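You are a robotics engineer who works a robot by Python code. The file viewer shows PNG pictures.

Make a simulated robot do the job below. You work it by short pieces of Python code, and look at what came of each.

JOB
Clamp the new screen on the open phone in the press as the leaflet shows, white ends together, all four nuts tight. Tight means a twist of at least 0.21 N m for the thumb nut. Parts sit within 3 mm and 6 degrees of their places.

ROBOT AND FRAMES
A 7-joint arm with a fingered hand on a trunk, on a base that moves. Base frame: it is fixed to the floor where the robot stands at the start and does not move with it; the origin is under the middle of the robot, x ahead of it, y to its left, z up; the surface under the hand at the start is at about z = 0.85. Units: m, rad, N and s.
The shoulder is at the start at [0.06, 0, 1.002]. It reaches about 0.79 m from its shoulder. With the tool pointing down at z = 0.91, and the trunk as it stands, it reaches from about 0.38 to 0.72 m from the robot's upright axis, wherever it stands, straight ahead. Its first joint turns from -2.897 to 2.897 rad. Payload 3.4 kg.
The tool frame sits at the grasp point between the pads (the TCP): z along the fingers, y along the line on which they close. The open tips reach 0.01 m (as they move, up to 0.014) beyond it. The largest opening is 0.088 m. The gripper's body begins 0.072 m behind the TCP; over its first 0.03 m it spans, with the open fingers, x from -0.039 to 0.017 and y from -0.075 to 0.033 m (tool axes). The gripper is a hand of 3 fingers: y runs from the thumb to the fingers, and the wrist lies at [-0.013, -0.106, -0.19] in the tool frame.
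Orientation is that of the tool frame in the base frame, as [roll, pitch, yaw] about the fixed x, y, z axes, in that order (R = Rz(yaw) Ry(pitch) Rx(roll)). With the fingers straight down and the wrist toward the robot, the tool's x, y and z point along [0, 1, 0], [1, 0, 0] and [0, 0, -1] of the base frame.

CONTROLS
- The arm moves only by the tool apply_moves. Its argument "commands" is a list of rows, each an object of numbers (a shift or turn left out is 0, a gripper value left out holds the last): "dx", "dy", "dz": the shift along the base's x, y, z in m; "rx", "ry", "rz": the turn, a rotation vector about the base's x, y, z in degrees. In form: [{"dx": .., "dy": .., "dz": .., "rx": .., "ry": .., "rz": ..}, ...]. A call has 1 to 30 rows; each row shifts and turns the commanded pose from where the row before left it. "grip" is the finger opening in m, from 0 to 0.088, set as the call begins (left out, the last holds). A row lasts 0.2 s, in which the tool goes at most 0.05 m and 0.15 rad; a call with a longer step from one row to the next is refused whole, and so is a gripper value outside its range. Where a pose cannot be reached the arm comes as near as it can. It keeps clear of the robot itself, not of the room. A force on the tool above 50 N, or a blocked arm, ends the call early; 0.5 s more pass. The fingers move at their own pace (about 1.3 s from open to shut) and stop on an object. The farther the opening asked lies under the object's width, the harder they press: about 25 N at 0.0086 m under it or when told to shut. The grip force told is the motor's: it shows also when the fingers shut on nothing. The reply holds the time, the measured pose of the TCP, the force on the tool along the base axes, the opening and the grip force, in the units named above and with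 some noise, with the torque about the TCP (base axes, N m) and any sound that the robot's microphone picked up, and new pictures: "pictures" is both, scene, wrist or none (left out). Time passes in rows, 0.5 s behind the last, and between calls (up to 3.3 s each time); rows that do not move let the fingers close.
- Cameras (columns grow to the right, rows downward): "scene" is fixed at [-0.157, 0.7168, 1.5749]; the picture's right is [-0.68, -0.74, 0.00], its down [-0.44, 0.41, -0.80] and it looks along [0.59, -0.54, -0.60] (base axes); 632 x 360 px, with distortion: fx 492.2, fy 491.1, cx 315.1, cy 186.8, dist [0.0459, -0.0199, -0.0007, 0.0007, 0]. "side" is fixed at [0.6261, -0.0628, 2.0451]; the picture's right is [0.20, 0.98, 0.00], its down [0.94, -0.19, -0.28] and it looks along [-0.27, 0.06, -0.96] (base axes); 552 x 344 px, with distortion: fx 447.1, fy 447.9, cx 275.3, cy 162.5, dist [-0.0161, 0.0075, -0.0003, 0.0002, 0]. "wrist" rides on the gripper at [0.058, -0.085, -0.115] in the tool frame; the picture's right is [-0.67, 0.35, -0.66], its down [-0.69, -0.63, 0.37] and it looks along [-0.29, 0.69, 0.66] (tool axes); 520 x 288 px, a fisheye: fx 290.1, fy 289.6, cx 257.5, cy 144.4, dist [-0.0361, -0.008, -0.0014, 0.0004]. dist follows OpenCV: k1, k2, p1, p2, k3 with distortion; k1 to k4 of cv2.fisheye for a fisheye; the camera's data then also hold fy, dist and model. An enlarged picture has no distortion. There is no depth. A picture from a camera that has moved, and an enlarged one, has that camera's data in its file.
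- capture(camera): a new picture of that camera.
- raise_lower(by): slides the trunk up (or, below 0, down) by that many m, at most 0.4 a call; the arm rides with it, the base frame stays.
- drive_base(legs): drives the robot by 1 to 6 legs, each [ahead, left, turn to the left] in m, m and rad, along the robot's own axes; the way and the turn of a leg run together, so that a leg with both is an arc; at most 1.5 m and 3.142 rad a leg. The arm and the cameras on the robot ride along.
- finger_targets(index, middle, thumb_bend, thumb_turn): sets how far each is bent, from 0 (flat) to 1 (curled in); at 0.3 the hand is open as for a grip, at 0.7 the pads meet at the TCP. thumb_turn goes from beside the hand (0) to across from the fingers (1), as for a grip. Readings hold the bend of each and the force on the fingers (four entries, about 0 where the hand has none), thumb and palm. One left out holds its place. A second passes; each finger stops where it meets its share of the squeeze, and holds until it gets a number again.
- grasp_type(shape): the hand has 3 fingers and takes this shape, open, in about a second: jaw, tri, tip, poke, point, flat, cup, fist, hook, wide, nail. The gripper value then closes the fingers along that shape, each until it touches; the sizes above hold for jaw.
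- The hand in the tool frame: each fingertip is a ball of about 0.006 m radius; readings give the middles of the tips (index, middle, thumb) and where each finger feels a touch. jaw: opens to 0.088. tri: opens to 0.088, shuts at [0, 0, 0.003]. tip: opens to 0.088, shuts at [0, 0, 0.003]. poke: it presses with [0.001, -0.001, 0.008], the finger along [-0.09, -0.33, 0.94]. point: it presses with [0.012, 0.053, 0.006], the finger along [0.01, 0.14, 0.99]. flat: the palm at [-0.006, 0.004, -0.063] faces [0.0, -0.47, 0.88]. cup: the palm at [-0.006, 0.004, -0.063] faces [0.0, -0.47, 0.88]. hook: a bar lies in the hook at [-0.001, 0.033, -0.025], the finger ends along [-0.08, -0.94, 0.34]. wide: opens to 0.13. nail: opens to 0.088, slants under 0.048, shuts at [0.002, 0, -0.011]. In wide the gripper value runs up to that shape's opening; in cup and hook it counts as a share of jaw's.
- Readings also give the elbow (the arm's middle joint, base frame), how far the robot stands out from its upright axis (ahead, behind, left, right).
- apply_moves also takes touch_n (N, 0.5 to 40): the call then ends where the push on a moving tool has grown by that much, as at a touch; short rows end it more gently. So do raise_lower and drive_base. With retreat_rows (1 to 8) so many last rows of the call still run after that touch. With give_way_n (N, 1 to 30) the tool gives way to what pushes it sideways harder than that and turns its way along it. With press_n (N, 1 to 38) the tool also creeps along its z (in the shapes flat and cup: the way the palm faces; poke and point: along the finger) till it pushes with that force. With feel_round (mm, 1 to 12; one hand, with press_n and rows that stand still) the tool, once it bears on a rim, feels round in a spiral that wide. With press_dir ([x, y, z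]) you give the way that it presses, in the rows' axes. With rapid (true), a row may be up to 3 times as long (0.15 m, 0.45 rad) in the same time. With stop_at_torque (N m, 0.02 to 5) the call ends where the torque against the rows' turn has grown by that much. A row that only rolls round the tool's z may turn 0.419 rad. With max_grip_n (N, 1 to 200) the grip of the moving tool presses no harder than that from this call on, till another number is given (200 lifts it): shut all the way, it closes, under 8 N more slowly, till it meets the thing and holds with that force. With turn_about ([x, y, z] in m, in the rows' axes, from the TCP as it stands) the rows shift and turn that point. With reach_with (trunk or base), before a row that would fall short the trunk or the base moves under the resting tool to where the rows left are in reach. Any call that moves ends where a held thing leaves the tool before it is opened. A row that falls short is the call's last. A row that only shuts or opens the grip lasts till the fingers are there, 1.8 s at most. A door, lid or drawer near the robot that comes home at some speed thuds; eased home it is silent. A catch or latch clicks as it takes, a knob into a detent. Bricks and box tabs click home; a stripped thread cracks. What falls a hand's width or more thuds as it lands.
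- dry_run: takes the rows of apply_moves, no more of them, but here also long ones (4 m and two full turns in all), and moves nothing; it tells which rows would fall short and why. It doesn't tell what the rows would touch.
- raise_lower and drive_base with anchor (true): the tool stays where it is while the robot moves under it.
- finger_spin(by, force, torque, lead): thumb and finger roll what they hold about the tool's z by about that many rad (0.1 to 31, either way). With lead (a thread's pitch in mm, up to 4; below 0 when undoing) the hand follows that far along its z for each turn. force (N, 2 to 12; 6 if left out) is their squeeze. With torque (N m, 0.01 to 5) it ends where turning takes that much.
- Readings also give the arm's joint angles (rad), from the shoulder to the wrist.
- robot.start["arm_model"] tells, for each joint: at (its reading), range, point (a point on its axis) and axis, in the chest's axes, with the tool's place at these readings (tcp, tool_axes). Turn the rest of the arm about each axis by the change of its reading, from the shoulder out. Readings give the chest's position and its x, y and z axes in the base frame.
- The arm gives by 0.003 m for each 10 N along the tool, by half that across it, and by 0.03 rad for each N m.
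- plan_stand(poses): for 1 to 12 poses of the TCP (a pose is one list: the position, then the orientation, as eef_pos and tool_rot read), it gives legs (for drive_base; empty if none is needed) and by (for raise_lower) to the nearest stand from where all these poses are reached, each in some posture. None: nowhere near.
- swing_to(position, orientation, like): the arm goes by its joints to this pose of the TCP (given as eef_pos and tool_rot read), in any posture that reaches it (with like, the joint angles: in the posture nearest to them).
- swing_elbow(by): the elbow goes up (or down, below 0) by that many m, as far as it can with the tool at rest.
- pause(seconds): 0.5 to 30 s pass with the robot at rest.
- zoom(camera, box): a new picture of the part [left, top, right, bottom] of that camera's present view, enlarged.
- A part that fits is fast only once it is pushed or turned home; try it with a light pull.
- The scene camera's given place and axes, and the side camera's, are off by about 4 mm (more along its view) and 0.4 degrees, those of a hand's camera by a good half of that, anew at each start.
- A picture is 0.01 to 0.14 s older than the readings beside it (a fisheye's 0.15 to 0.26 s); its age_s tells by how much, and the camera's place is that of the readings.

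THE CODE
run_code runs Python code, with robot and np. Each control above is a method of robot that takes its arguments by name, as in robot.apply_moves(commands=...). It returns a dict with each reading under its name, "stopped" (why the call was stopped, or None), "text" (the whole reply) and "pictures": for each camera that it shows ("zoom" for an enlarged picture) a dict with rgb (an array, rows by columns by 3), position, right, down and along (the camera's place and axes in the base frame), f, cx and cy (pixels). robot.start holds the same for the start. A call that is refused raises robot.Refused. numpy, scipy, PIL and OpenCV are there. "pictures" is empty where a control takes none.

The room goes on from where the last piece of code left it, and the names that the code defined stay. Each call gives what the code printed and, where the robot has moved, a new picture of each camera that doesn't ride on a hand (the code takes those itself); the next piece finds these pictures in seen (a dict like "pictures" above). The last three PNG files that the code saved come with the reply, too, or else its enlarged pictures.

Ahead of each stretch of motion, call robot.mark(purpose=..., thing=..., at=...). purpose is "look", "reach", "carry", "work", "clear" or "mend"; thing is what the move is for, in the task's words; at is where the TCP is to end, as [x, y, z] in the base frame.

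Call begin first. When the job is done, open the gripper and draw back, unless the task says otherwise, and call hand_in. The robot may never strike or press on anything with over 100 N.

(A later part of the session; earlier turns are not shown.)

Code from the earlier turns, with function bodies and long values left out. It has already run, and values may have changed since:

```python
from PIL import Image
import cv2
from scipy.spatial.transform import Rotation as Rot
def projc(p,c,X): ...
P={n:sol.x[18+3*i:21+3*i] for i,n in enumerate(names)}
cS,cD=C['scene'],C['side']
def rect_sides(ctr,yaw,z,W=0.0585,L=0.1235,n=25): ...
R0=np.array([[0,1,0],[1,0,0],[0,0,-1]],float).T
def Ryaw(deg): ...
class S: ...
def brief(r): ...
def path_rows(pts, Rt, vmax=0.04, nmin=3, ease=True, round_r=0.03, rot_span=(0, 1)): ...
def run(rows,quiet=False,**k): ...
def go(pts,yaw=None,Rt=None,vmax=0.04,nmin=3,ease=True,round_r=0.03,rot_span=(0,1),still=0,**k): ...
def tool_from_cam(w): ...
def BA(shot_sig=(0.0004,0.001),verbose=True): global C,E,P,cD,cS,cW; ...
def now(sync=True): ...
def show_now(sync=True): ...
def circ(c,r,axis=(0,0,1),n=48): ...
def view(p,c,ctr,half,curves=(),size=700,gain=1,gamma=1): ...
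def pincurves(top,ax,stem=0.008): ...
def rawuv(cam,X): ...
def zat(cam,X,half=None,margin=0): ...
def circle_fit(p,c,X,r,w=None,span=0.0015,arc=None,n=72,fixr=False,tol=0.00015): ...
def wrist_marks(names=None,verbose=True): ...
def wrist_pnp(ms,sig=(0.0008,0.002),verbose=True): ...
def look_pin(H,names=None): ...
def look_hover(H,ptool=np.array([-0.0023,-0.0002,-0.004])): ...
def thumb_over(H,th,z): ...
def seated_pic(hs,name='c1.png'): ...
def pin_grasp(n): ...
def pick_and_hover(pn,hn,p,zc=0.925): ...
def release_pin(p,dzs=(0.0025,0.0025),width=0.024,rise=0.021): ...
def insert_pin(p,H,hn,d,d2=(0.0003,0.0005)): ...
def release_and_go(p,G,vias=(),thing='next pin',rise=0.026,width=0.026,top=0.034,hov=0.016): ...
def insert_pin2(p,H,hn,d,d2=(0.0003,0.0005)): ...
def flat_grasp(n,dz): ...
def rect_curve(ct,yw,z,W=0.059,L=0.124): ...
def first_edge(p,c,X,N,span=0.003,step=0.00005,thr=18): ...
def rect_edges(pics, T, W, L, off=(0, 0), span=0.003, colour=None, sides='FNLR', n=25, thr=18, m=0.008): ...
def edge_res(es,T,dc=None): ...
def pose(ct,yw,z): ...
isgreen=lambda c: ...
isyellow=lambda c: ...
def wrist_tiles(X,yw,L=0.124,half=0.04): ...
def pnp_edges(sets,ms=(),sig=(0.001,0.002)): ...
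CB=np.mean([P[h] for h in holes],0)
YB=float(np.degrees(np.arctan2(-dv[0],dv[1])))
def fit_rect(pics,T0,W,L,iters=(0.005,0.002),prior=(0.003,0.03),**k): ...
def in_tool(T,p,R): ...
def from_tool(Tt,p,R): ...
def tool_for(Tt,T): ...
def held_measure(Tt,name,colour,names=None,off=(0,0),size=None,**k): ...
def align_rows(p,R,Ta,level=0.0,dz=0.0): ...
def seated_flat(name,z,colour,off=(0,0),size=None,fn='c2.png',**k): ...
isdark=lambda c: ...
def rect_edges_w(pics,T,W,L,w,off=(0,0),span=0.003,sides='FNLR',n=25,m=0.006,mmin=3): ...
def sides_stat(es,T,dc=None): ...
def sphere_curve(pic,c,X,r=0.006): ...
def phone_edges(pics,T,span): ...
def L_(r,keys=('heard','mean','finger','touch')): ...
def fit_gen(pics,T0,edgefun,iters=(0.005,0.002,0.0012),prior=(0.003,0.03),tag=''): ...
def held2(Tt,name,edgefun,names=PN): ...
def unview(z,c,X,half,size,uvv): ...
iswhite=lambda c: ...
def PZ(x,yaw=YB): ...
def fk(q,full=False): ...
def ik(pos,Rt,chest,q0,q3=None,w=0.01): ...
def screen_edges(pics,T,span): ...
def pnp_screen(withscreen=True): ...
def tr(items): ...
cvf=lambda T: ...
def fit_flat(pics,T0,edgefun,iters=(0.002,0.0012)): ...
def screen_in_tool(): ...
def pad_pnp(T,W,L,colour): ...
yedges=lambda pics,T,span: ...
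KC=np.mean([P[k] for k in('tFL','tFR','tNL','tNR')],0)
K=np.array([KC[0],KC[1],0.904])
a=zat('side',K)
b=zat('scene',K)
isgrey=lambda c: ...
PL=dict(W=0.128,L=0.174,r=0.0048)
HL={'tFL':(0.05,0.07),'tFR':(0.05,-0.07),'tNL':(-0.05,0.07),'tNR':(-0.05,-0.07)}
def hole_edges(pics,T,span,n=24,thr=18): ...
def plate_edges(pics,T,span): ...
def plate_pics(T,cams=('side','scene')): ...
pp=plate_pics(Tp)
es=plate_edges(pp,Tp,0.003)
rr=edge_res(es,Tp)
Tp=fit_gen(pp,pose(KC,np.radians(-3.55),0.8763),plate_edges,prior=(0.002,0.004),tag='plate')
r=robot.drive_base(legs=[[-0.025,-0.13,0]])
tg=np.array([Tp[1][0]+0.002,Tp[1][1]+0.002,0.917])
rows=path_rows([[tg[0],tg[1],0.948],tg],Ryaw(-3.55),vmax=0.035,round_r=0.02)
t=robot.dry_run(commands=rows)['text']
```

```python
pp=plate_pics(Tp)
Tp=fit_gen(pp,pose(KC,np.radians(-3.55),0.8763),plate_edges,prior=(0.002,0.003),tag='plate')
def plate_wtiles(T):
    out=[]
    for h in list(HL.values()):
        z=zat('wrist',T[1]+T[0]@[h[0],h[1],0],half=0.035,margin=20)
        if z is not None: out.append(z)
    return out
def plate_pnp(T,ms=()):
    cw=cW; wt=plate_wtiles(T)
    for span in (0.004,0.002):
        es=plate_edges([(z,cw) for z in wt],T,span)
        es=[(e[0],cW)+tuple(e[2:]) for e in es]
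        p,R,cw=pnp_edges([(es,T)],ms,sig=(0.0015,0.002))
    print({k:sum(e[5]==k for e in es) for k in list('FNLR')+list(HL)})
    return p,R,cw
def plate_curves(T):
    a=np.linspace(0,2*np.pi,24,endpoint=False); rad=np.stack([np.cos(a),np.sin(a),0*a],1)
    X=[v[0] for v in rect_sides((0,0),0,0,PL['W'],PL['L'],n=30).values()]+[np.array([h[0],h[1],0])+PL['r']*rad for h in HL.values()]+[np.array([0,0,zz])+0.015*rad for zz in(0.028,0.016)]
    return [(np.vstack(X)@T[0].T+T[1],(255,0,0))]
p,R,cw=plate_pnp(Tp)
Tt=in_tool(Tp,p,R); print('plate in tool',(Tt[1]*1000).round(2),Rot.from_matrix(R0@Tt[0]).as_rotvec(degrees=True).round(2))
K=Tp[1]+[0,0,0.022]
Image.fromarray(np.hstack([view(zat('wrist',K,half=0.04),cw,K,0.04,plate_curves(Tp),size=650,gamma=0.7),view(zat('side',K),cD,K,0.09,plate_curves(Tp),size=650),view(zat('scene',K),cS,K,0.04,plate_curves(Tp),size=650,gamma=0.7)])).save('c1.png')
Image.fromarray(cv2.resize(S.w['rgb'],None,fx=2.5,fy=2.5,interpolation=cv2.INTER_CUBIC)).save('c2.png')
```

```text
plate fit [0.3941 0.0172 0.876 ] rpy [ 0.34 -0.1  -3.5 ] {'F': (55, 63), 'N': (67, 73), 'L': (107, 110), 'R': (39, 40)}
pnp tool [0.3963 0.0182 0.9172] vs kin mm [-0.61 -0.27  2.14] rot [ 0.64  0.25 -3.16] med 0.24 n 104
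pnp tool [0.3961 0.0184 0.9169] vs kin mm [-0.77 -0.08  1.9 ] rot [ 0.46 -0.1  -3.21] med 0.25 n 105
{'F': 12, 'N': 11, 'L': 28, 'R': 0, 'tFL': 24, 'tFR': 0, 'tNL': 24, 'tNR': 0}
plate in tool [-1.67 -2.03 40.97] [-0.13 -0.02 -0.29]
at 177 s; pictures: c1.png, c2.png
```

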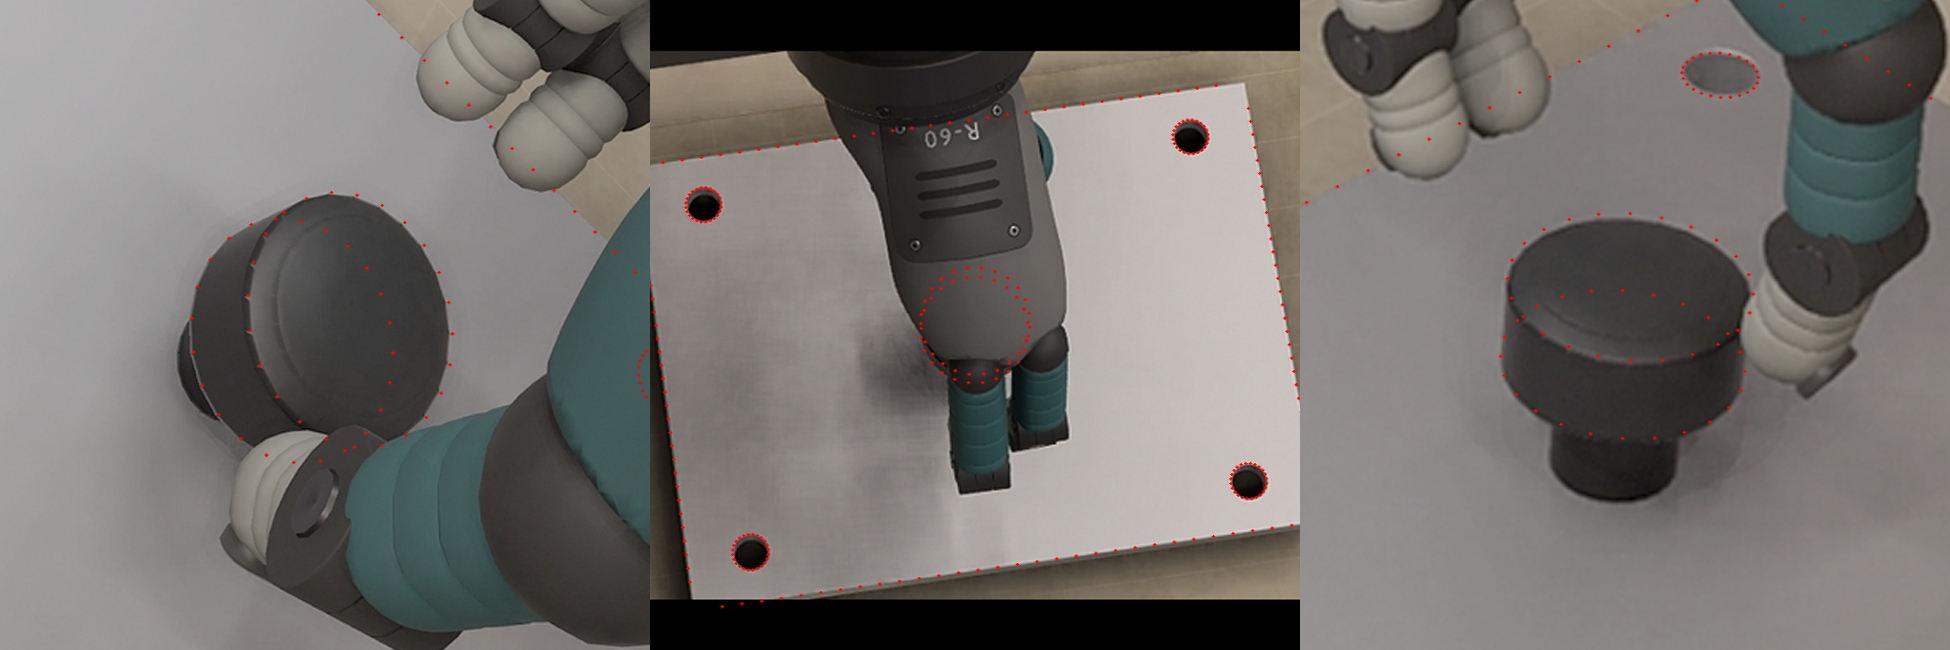

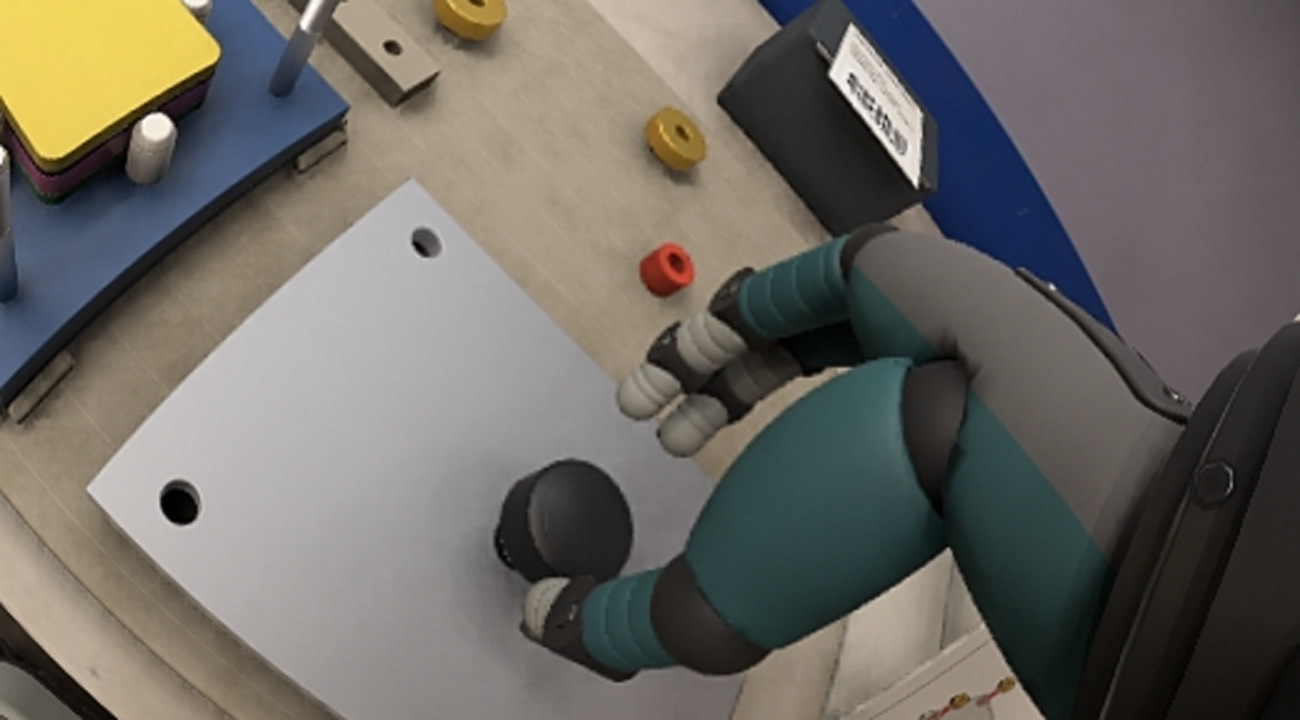

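```python
go(S.p+[0,0,-0.0190],still=1); show_now(False)
p,R,cw=plate_pnp(Tp)
Tt=in_tool(Tp,p,R); print('plate in tool',(Tt[1]*1000).round(2),Rot.from_matrix(R0@Tt[0]).as_rotvec(degrees=True).round(2))
if abs(Tt[1][2]-0.022)<0.002:
    run([dict(dx=0)]*3,grip=0.0,max_grip_n=20); L_(S.last); show_now(False)
    Tp2=fit_gen(plate_pics(Tp),Tp,plate_edges,tag='plate')
    p,R,cw=plate_pnp(Tp2)
    Tt=in_tool(Tp2,p,R); print('plate in tool',(Tt[1]*1000).round(2),Rot.from_matrix(R0@Tt[0]).as_rotvec(degrees=True).round(2))
Image.fromarray(np.hstack([view(zat('wrist',K,half=0.04),cw,K,0.04,plate_curves(Tp),size=650,gamma=0.7),view(zat('side',K),cD,K,0.09,plate_curves(Tp),size=650),view(zat('scene',K),cS,K,0.04,plate_curves(Tp),size=650,gamma=0.7)])).save('c1.png')
```

```text
t 178.2 pos [0.3956, 0.0202, 0.8973] cmd [0.3961 0.0192 0.898 ] rot [ 0.23  0.08 -3.31] F [0.8, 0.6, 0.4] T [-0.03, -0.01, -0.02] w 0.0462 gf 0.0 stop None
tool [0.3957 0.0202 0.8984] err mm [-0.42  0.97  0.37] rot [ 0.3   0.08 -3.46]
pnp tool [0.3963 0.0191 0.897 ] vs kin mm [ 0.59 -1.08 -1.36] rot [ 0.42 -0.06 -3.22] med 0.27 n 105
pnp tool [0.3963 0.0191 0.8971] vs kin mm [ 0.62 -1.13 -1.3 ] rot [ 0.44  0.01 -3.23] med 0.24 n 103
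{'F': 10, 'N': 11, 'L': 28, 'R': 0, 'tFL': 24, 'tFR': 0, 'tNL': 24, 'tNR': 0}
plate in tool [-2.16 -2.13 21.1 ] [-0.11 -0.12 -0.27]
t 179.9 pos [0.3959, 0.0205, 0.8969] cmd [0.3961 0.0192 0.898 ] rot [ 0.23  0.08 -3.31] F [-0.2, 0.3, -0.2] T [-0.03, -0.02, 0.01] w 0.0246 gf 13.5 stop None
['mean force: [0.13, 0.2, 0.18]', 'finger forces: [6.9, 4.4, 0.1, 0.0, 11.2, 0.0]', 'fingertips: [[0.0053, 0.0163, 0.0029], [-0.0108, 0.0166, 0.0031], [0.0004, -0.0199, 0.002]]', 'touch: [[0.0038, 0.012, 0.0023], [-0.0079, 0.014, 0.0023], [0.0, -0.0152, 0.0013]]']
tool [0.3959 0.0204 0.8979] err mm [-0.19  1.21 -0.12] rot [ 0.3   0.07 -3.43]
plate fit [0.3941 0.0172 0.876 ] rpy [ 0.33 -0.16 -3.49] {'F': (47, 54), 'N': (69, 72), 'L': (107, 110), 'R': (40, 40)}
pnp tool [0.3963 0.0192 0.8967] vs kin mm [ 0.42 -1.23 -1.21] rot [ 0.37 -0.04 -3.21] med 0.29 n 104
pnp tool [0.3964 0.0192 0.8967] vs kin mm [ 0.47 -1.24 -1.16] rot [ 0.35  0.02 -3.21] med 0.23 n 102
{'F': 9, 'N': 11, 'L': 28, 'R': 0, 'tFL': 24, 'tFR': 0, 'tNL': 24, 'tNR': 0}
plate in tool [-2.26 -2.2  20.73] [-0.02 -0.19 -0.27]
at 180 s; pictures: scene, side, c1.png
```

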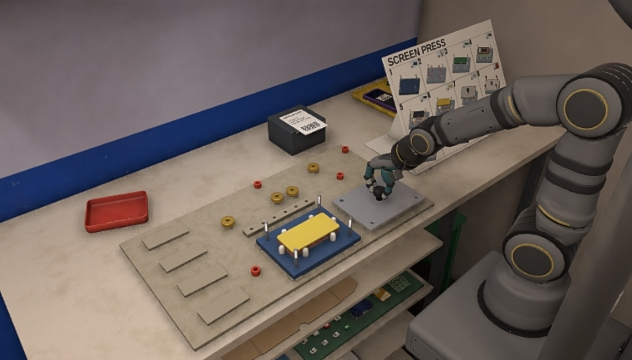

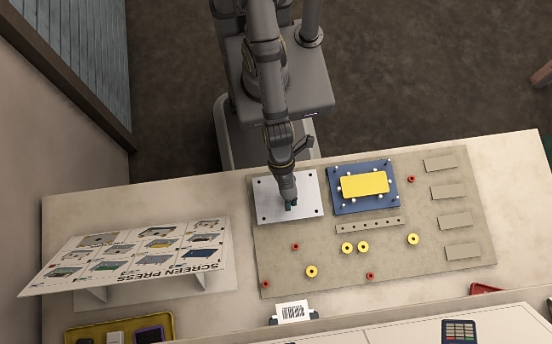

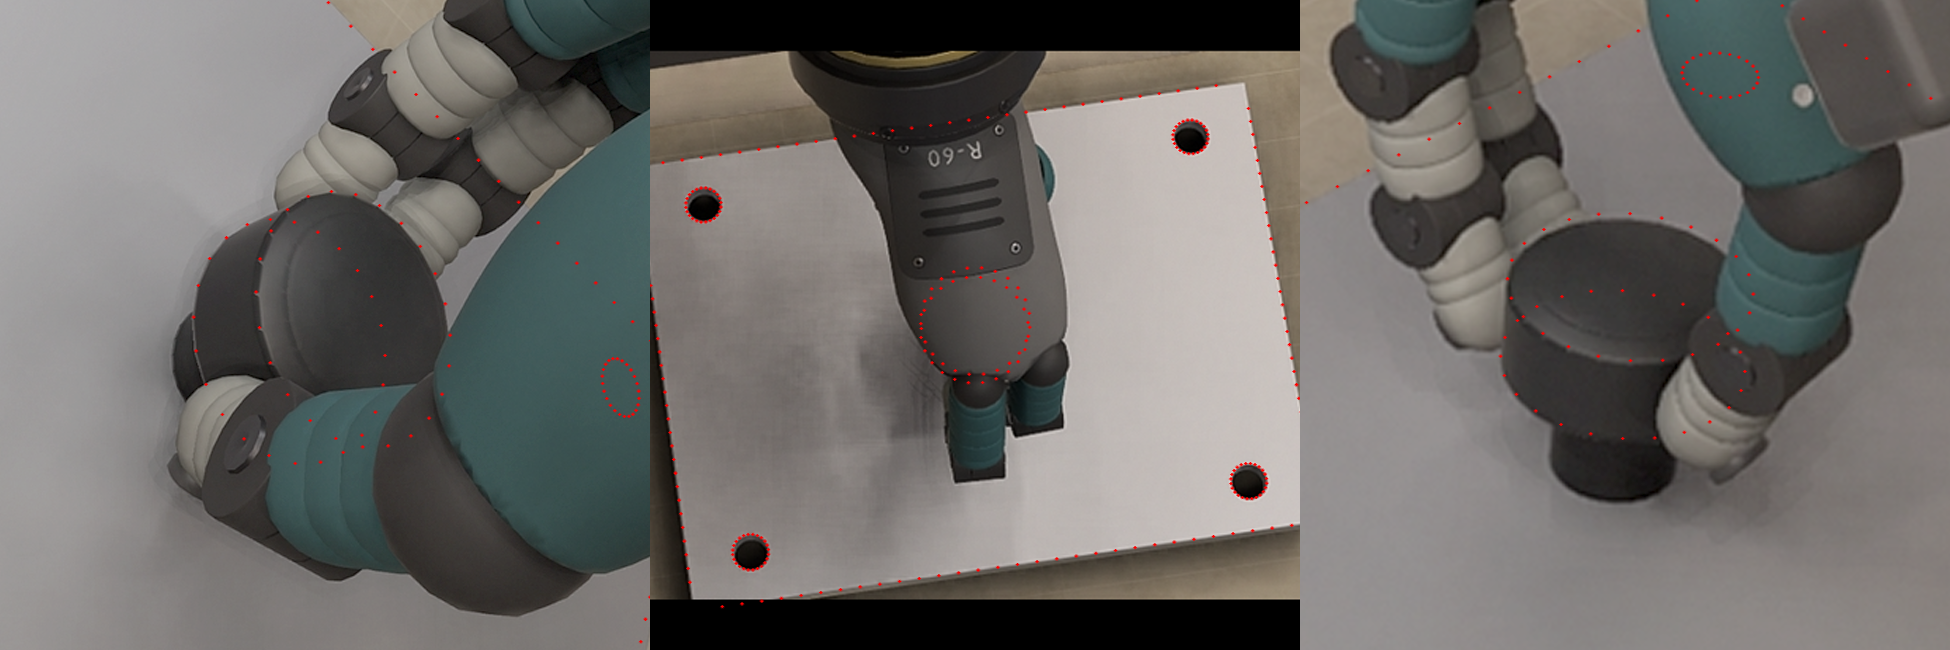

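```python
robot.mark(purpose='carry',thing='grey plate',at=[0.41,0.225,0.9225])
go(S.p+[0,0,0.02],nmin=4,still=2); L_(S.last); show_now(False)
def plate_held(Tt,fn='c1.png',ctr=None):
    T0=from_tool(Tt,S.tp,S.tR)
    pp=plate_pics(T0)
    T=fit_gen(pp,T0,plate_edges,iters=(0.005,0.003,0.002,0.0012),tag='plate')
    p,R,cw=plate_pnp(T)
    Tt=in_tool(T,p,R); print('plate in tool',(Tt[1]*1000).round(2),Rot.from_matrix(R0@Tt[0]).as_rotvec(degrees=True).round(2))
    print('vs press mm',((T[1]-CB)*1000).round(2),'yaw err',round(np.degrees(np.arctan2(T[0][1,0],T[0][0,0]))-YB,2))
    K=T[1]
    Image.fromarray(np.hstack([view(zat('wrist',K,half=0.1),cw,K,0.1,plate_curves(T),size=650,gamma=0.8),view(zat('side',K,half=0.09),cD,K,0.11,plate_curves(T),size=650),view(zat('scene',K,half=0.09),cS,K,0.12,plate_curves(T),size=650,gamma=0.8)])).save(fn)
    return p,R,T,Tt
p,R,Tp3,Tt=plate_held(Tt)
```

```text
t 181.3 pos [0.3959, 0.0187, 0.917] cmd [0.3961 0.0192 0.918 ] rot [ 0.23  0.14 -3.43] F [0.2, 0.8, -5.0] T [0.01, -0.02, 0.01] w 0.0208 gf 19.7 stop None
['mean force: [-0.19, -0.03, -4.42]', 'finger forces: [11.3, 7.1, 0.1, 0.1, 17.2, 0.0]', 'fingertips: [[0.0052, 0.0147, 0.0031], [-0.0089, 0.0173, 0.0025], [0.0004, -0.0199, 0.002]]', 'touch: [[0.0033, 0.0114, 0.0028], [-0.0079, 0.0136, 0.0026], [-0.0013, -0.0149, 0.0021]]']
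tool [0.3961 0.0186 0.917 ] err mm [-0.02 -0.66 -1.02] rot [ 0.34  0.11 -3.4 ]
plate fit [0.3941 0.0159 0.8955] rpy [ 2.43  0.53 -3.41] {'F': (64, 87), 'N': (59, 70), 'L': (104, 110), 'R': (39, 43)}
pnp tool [0.3968 0.0178 0.9175] vs kin mm [ 0.75 -0.78  0.51] rot [ 0.15  0.19 -3.16] med 0.23 n 104
pnp tool [0.3968 0.0178 0.9175] vs kin mm [ 0.76 -0.79  0.49] rot [ 0.16  0.18 -3.17] med 0.21 n 103
{'F': 9, 'N': 11, 'L': 29, 'R': 0, 'tFL': 24, 'tFR': 0, 'tNL': 24, 'tNR': 0}
plate in tool [-2.06 -2.55 21.97] [ 2.28  0.34 -0.25]
vs press mm [ -13.58 -206.87   20.48] yaw err 0.16
at 181 s; pictures: scene, side, c1.png
```

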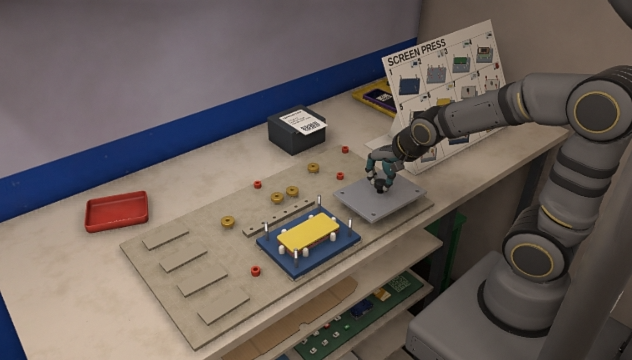

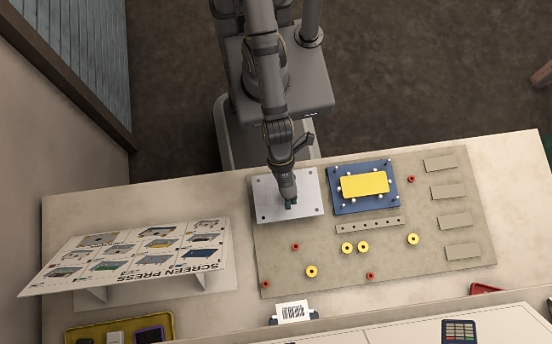

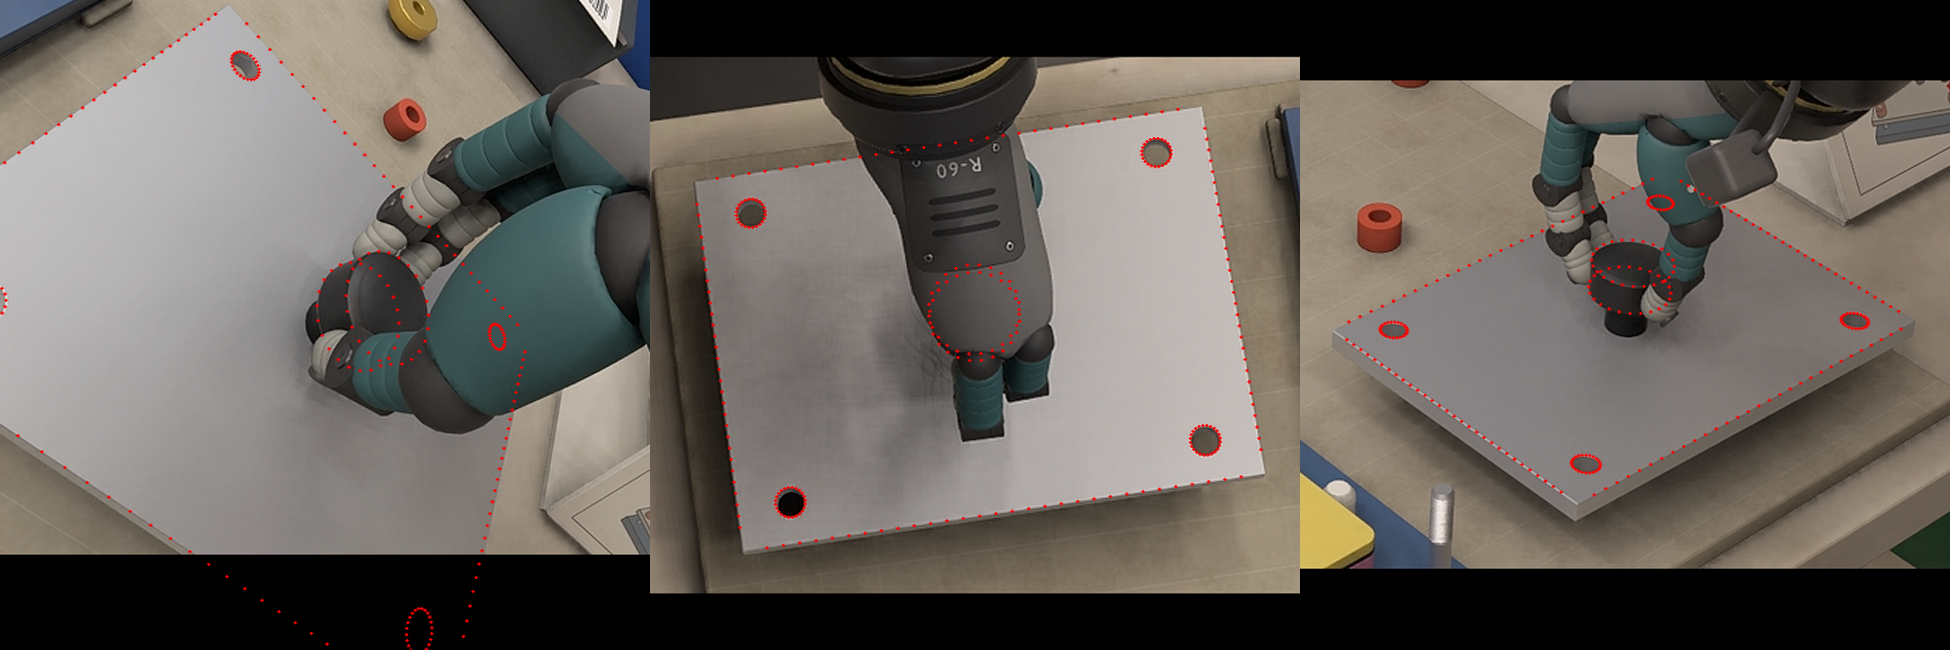

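```python
pT,RT=tool_for(Tt,pose(CB,np.radians(YB),0.941))
print(pT,Rot.from_matrix(RT@R0.T).as_rotvec(degrees=True))
S.p=p.copy(); S.R=R.copy()
pts=[[p[0],p[1]+0.004,0.974],[pT[0],pT[1]-0.01,0.974],pT]
rows=path_rows(pts,RT,vmax=0.03,round_r=0.02,rot_span=(0.1,0.8))
t=robot.dry_run(commands=rows)['text']; print(len(rows),t)
if 'every row' in t:
    run(rows+[dict(dx=0)]*2); L_(S.last); show_now(False)
    p,R,Tp4,Tt=plate_held(Tt)
```

```text
[0.4103 0.2256 0.9629] [-2.2904 -0.269  -3.32  ]
13 every row is in reach
fingertips at the last pose, as now bent (base frame): [[0.425, 0.231, 0.96], [0.426, 0.217, 0.96], [0.391, 0.228, 0.961]]
t 184.6 pos [0.4104, 0.2279, 0.9617] cmd [0.4103 0.2256 0.9629] rot [-2.42 -0.42 -3.59] F [-0.3, 0.1, -5.1] T [0.01, -0.03, 0.01] w 0.0208 gf 20.6 stop None
['mean force: [-0.39, 0.14, -4.62]', 'finger forces: [10.9, 7.2, 0.1, 0.1, 16.8, 0.0]', 'fingertips: [[0.0052, 0.0147, 0.0031], [-0.0089, 0.0173, 0.0025], [0.0004, -0.0199, 0.002]]', 'touch: [[0.0035, 0.0122, 0.0027], [-0.0085, 0.0146, 0.0023], [-0.0008, -0.0158, 0.0014]]']
tool [0.4102 0.2259 0.9619] err mm [-0.11  0.28 -1.  ] rot [-2.42 -0.47 -3.75]
plate fit [0.4078 0.2241 0.9402] rpy [ 0.76  0.08 -3.95] {'F': (59, 75), 'N': (77, 86), 'L': (81, 87), 'R': (66, 88)}
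pnp tool [0.4104 0.2268 0.9615] vs kin mm [ 0.24  0.98 -0.35] rot [-2.24 -0.64 -3.46] med 0.23 n 106
pnp tool [0.4104 0.2268 0.9615] vs kin mm [ 0.26  0.93 -0.34] rot [-2.15 -0.54 -3.46] med 0.2 n 106
{'F': 9, 'N': 11, 'L': 30, 'R': 2, 'tFL': 24, 'tFR': 0, 'tNL': 24, 'tNR': 0}
plate in tool [-2.02 -2.67 21.44] [ 2.89  0.7  -0.49]
vs press mm [ 0.13  1.33 65.14] yaw err -0.38
at 185 s; pictures: scene, side, c1.png
```

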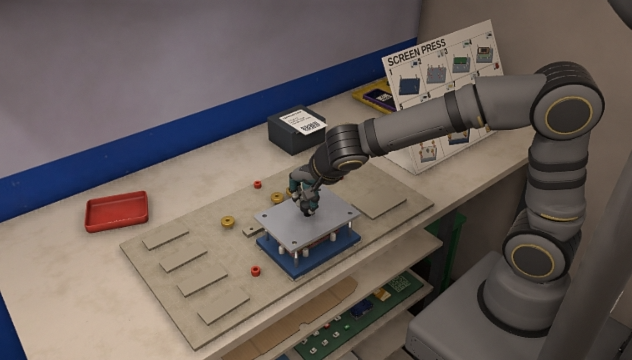

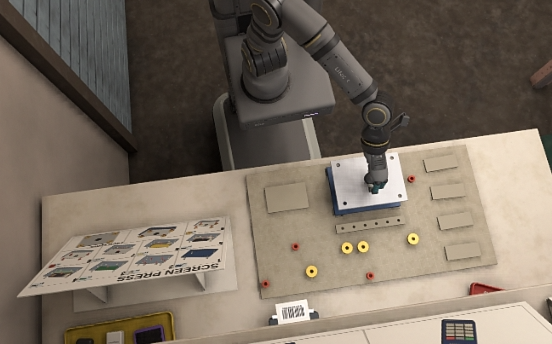

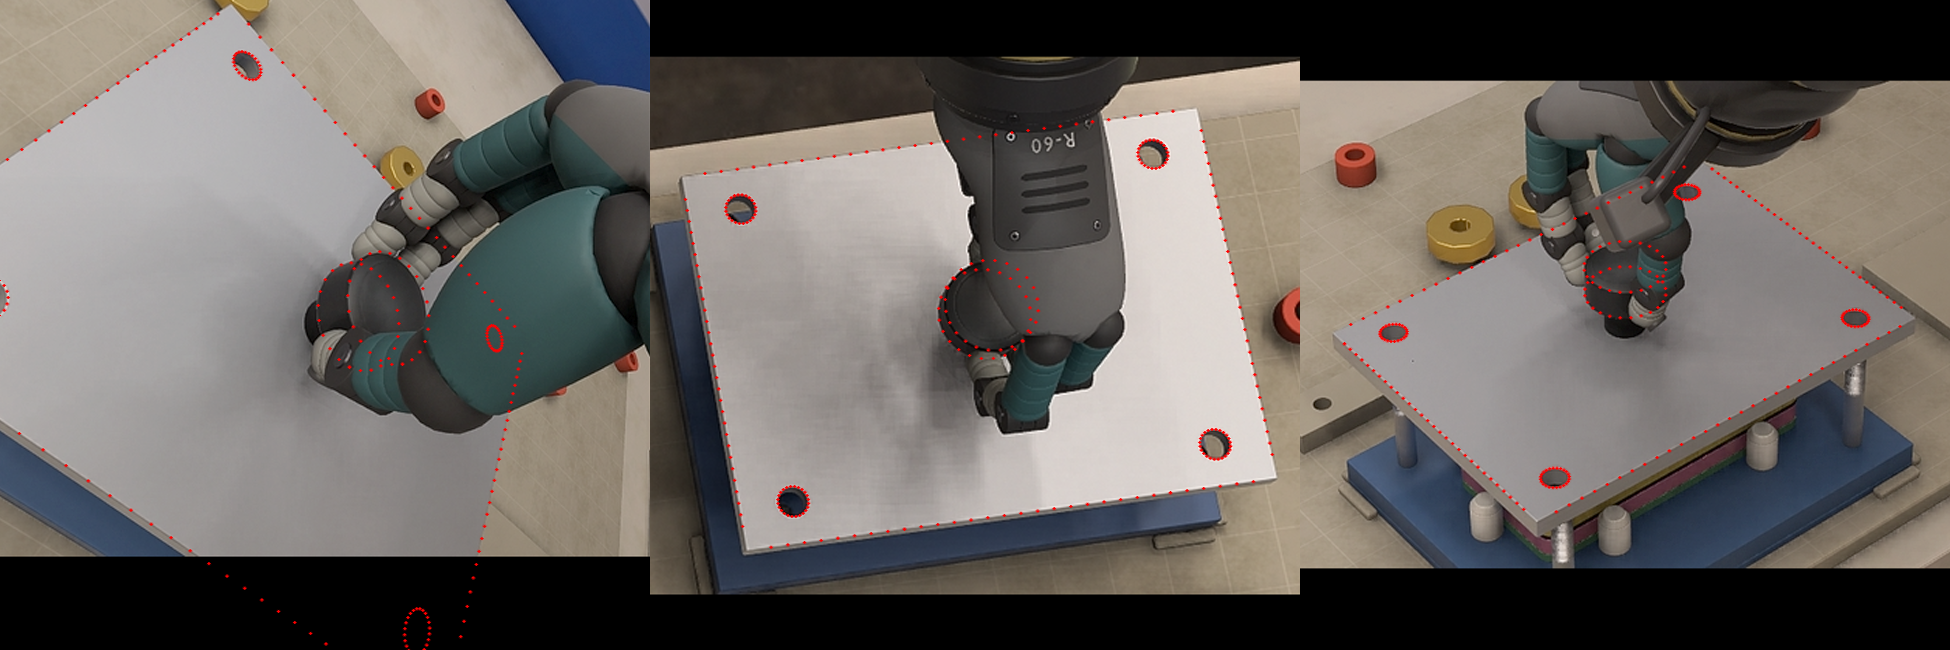

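```python
def plate_to(z,level=1.0,nmin=3,**k):
    e=Rot.from_matrix(Tp4[0]).as_euler('xyz',degrees=True)
    Rg=Rot.from_euler('xyz',[e[0]*(1-level),e[1]*(1-level),YB],degrees=True).as_matrix()
    pT,RT=tool_for(Tt,(Rg,np.array([CB[0],CB[1],z])))
    S.p=p.copy(); S.R=R.copy(); print('d',((pT-p)*1000).round(2))
    return run(path_rows([pT],RT,nmin=nmin)+[dict(dx=0)]*2,**k)
plate_to(0.9340,level=0.8); L_(S.last); show_now(False)
p,R,Tp4,Tt=plate_held(Tt)
```

```text
d [-0.15 -1.09 -6.19]
t 185.7 pos [0.4112, 0.2262, 0.957] cmd [0.4103 0.2257 0.9554] rot [-3.17 -0.46 -3.12] F [-0.8, 1.2, -4.5] T [0.03, 0.0, 0.01] w 0.0208 gf 20.3 stop None
['mean force: [0.35, -0.37, -5.13]', 'finger forces: [10.9, 7.2, 0.0, 0.1, 16.8, 0.0]', 'fingertips: [[0.0052, 0.0147, 0.0031], [-0.0089, 0.0173, 0.0025], [0.0004, -0.0199, 0.002]]', 'touch: [[0.0029, 0.012, 0.0036], [-0.0077, 0.0135, 0.003], [-0.001, -0.015, 0.0022]]']
tool [0.4116 0.2265 0.9567] err mm [1.32 0.81 1.34] rot [-3.07 -0.52 -3.17]
plate fit [0.4082 0.2228 0.9346] rpy [ 0.34  0.   -3.43] {'F': (59, 80), 'N': (72, 86), 'L': (84, 86), 'R': (62, 79)}
pnp tool [0.4107 0.2257 0.9559] vs kin mm [-0.93 -0.83 -0.77] rot [-2.98 -0.68 -2.97] med 0.24 n 107
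pnp tool [0.4107 0.2256 0.956 ] vs kin mm [-0.9  -0.88 -0.69] rot [-2.99 -0.61 -2.96] med 0.21 n 106
{'F': 9, 'N': 11, 'L': 29, 'R': 3, 'tFL': 24, 'tFR': 0, 'tNL': 24, 'tNR': 0}
plate in tool [-1.89 -2.62 21.53] [ 3.31  0.7  -0.47]
vs press mm [ 0.48 -0.03 59.54] yaw err 0.14
at 186 s; pictures: scene, side, c1.png
```

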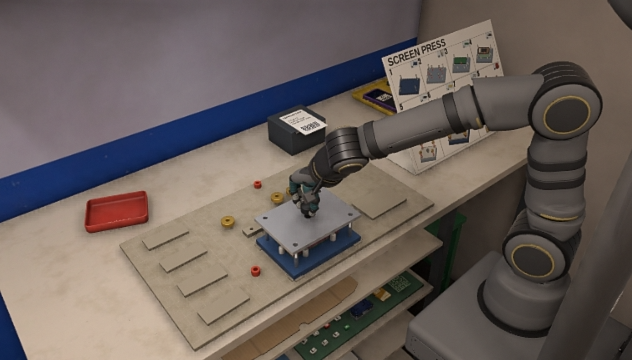

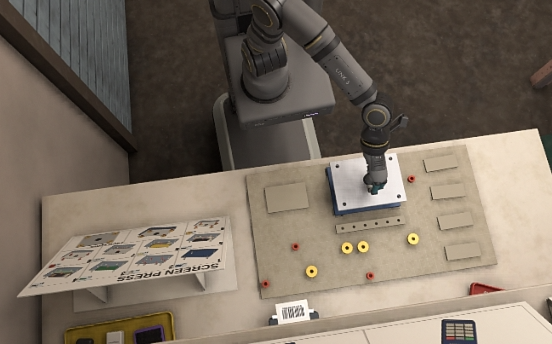

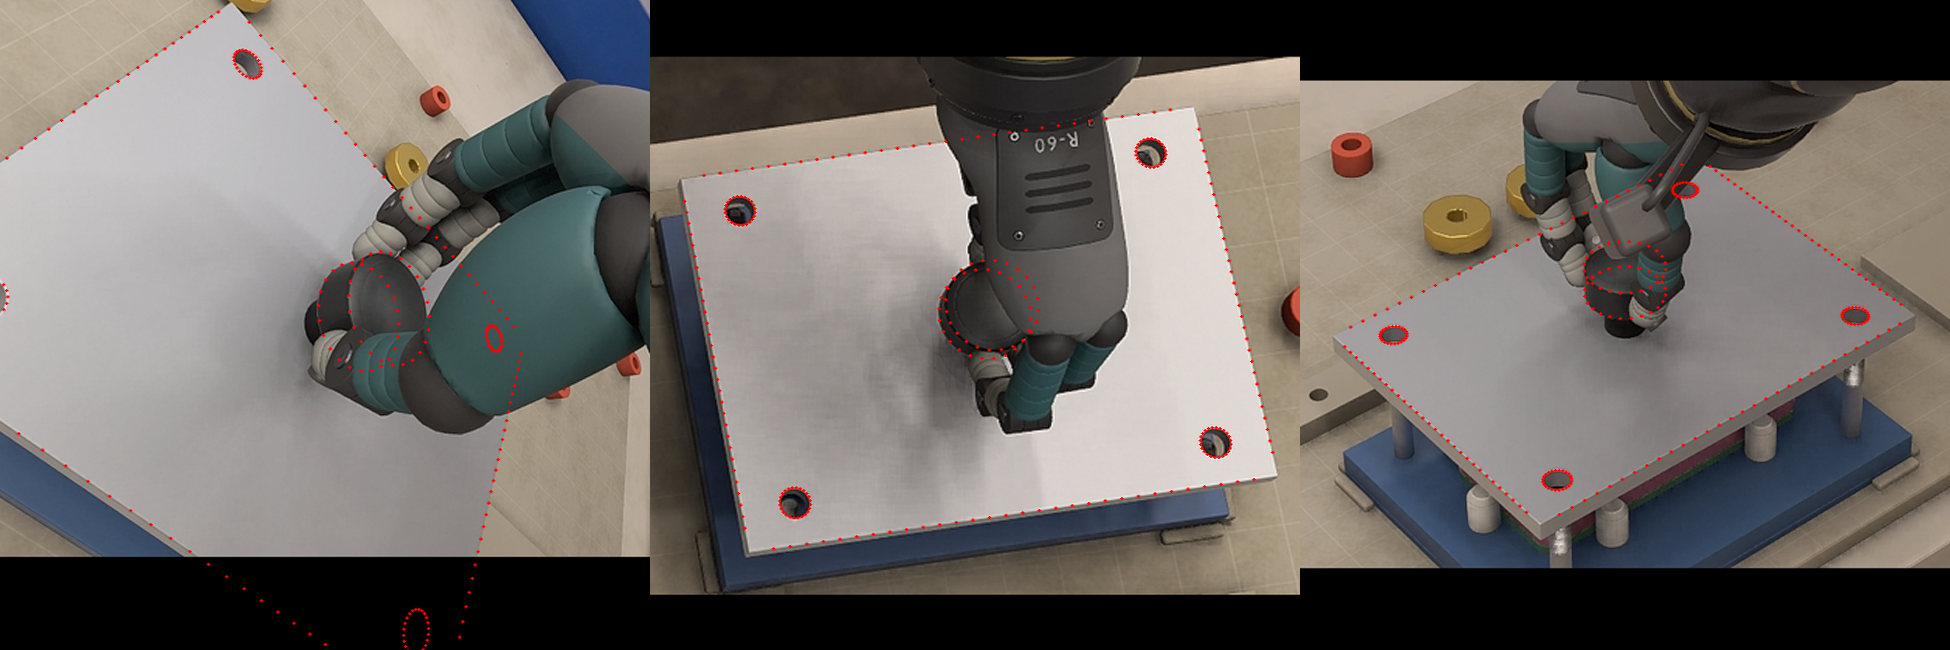

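```python
run([dict(dx=-0.0003,dz=-0.002)]+[dict(dz=-0.003)]*5+[dict(dx=0)]*2,touch_n=3); L_(S.last); show_now(S.last['stopped'] is not None)
p,R,Tp4,Tt=plate_held(Tt)
```

```text
t 187.5 pos [0.4105, 0.2258, 0.9392] cmd [0.41   0.2257 0.9384] rot [-3.17 -0.46 -3.12] F [0.8, 0.4, -4.7] T [0.01, -0.02, 0.01] w 0.0208 gf 19.8 stop None
['mean force: [0.17, 0.25, -4.85]', 'finger forces: [10.7, 7.2, 0.0, 0.0, 16.8, 0.1]', 'fingertips: [[0.0052, 0.0147, 0.0031], [-0.0089, 0.0173, 0.0025], [0.0004, -0.0199, 0.002]]', 'touch: [[0.0024, 0.0123, 0.0034], [-0.0078, 0.0139, 0.0031], [-0.0009, -0.0151, 0.0024]]']
tool [0.4102 0.2265 0.9395] err mm [0.19 0.8  1.12] rot [-3.15 -0.59 -3.21]
plate fit [0.4081 0.2224 0.9173] rpy [ 0.33  0.06 -3.46] {'F': (63, 77), 'N': (78, 86), 'L': (85, 87), 'R': (62, 72)}
pnp tool [0.4106 0.2255 0.9386] vs kin mm [ 0.45 -1.02 -0.86] rot [-2.97 -0.85 -3.03] med 0.24 n 106
pnp tool [0.4106 0.2255 0.9385] vs kin mm [ 0.45 -1.04 -0.95] rot [-2.92 -0.9  -3.03] med 0.17 n 100
{'F': 9, 'N': 11, 'L': 29, 'R': 2, 'tFL': 19, 'tFR': 0, 'tNL': 24, 'tNR': 0}
plate in tool [-2.1  -2.72 21.26] [ 3.23  1.05 -0.43]
vs press mm [ 0.4  -0.37 42.33] yaw err 0.11
at 188 s; pictures: scene, side, c1.png
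```

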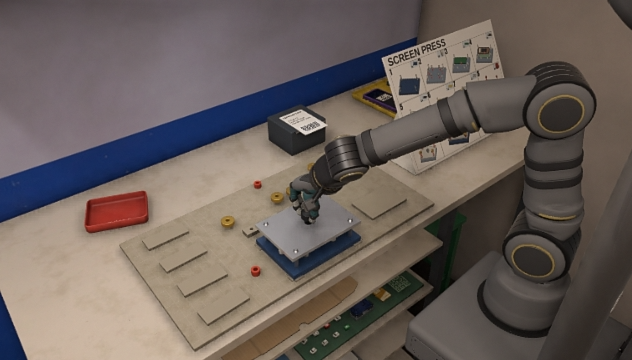

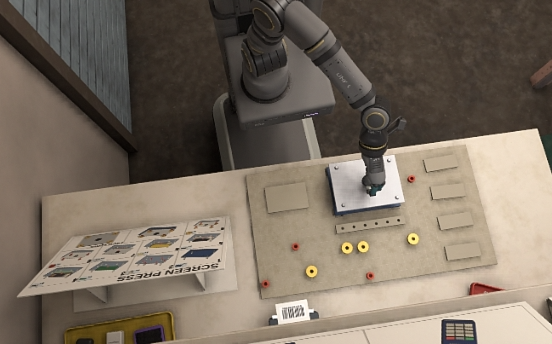

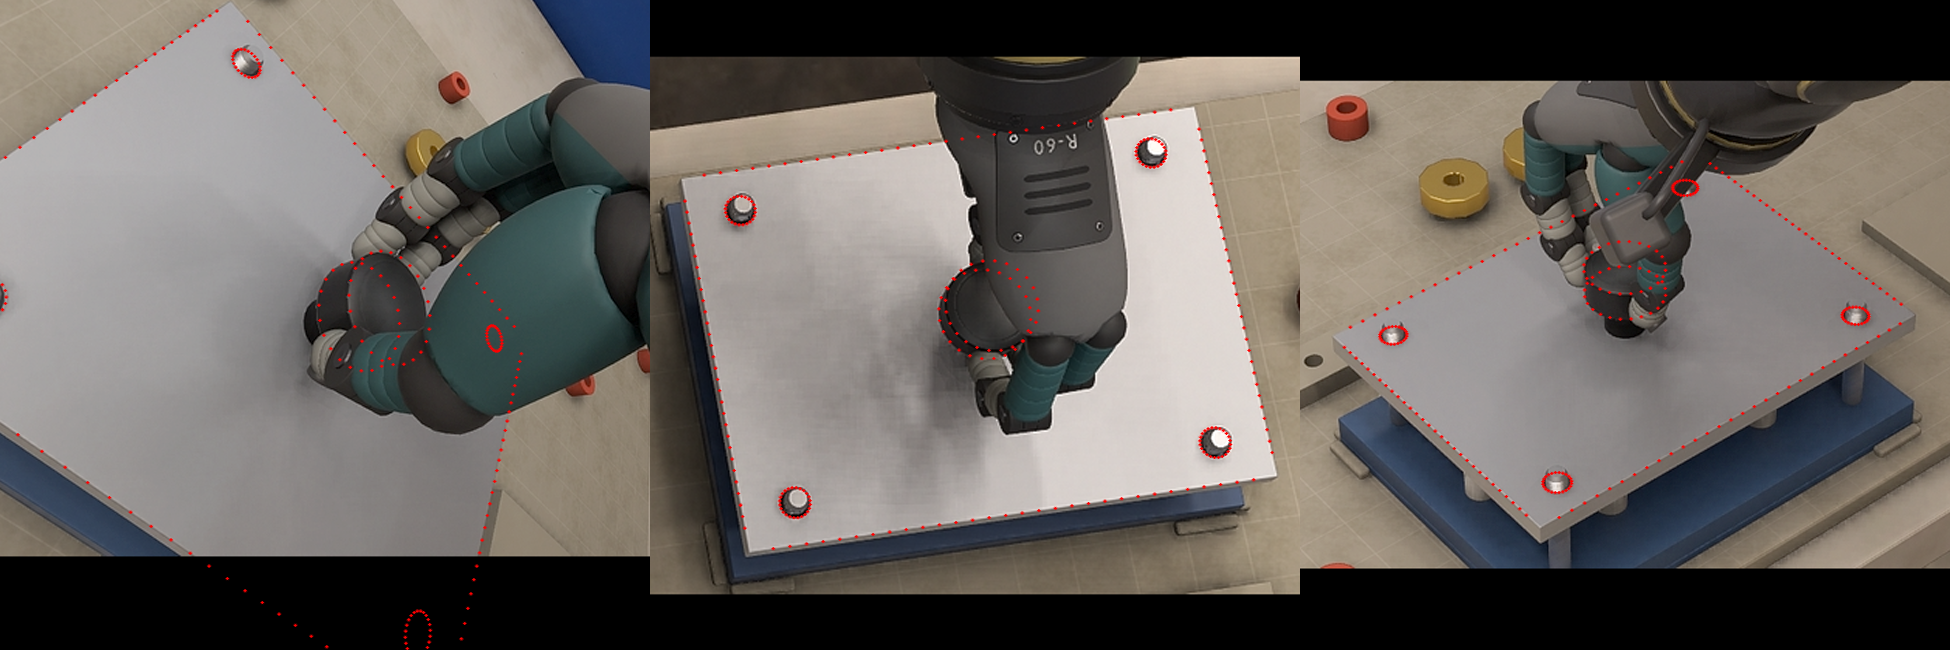

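```python
run([dict(dx=-0.0002,dy=0.0002,dz=-0.004)]+[dict(dz=-0.004)]*2+[dict(dz=-0.002)]+[dict(dz=-0.0012)]*3+[dict(dx=0)]*2,touch_n=4); L_(S.last); show_now(False)
p,R,Tp4,Tt=plate_held(Tt)
```

```text
t 189.9 pos [0.4101, 0.2267, 0.9251] cmd [0.4098 0.2259 0.9208] rot [-3.17 -0.46 -3.12] F [0.6, 0.2, -4.0] T [0.02, -0.02, 0.01] w 0.0208 gf 20.7 stop stopped in row 9: the force on the tool changed by as much as was asked; the commanded pose now lies on the row's line, as far along as the tool got
['mean force: [-0.38, 0.05, -1.65]', 'finger forces: [10.9, 7.4, 0.1, 0.0, 17.2, 0.1]', 'fingertips: [[0.0052, 0.0147, 0.0031], [-0.0089, 0.0173, 0.0025], [0.0004, -0.0199, 0.002]]', 'touch: [[0.0035, 0.0124, 0.0031], [-0.0088, 0.0139, 0.0031], [-0.0002, -0.0153, 0.0023]]']
tool [0.4089 0.2263 0.9237] err mm [-0.91  0.4   2.91] rot [-3.06 -0.51 -3.25]
plate fit [0.4081 0.2227 0.9015] rpy [ 0.08 -0.06 -3.53] {'F': (58, 77), 'N': (85, 89), 'L': (87, 88), 'R': (63, 70)}
pnp tool [0.4107 0.2259 0.9226] vs kin mm [ 1.8  -0.43 -1.05] rot [-2.92 -0.78 -3.03] med 0.26 n 98
pnp tool [0.4107 0.2259 0.9225] vs kin mm [ 1.83 -0.45 -1.19] rot [-2.88 -0.82 -3.04] med 0.3 n 99
{'F': 9, 'N': 11, 'L': 30, 'R': 2, 'tFL': 21, 'tFR': 0, 'tNL': 20, 'tNR': 0}
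plate in tool [-2.26 -2.74 21.01] [ 2.93  0.84 -0.49]
vs press mm [ 0.41 -0.11 26.53] yaw err 0.04
at 190 s; pictures: scene, side, c1.png
```

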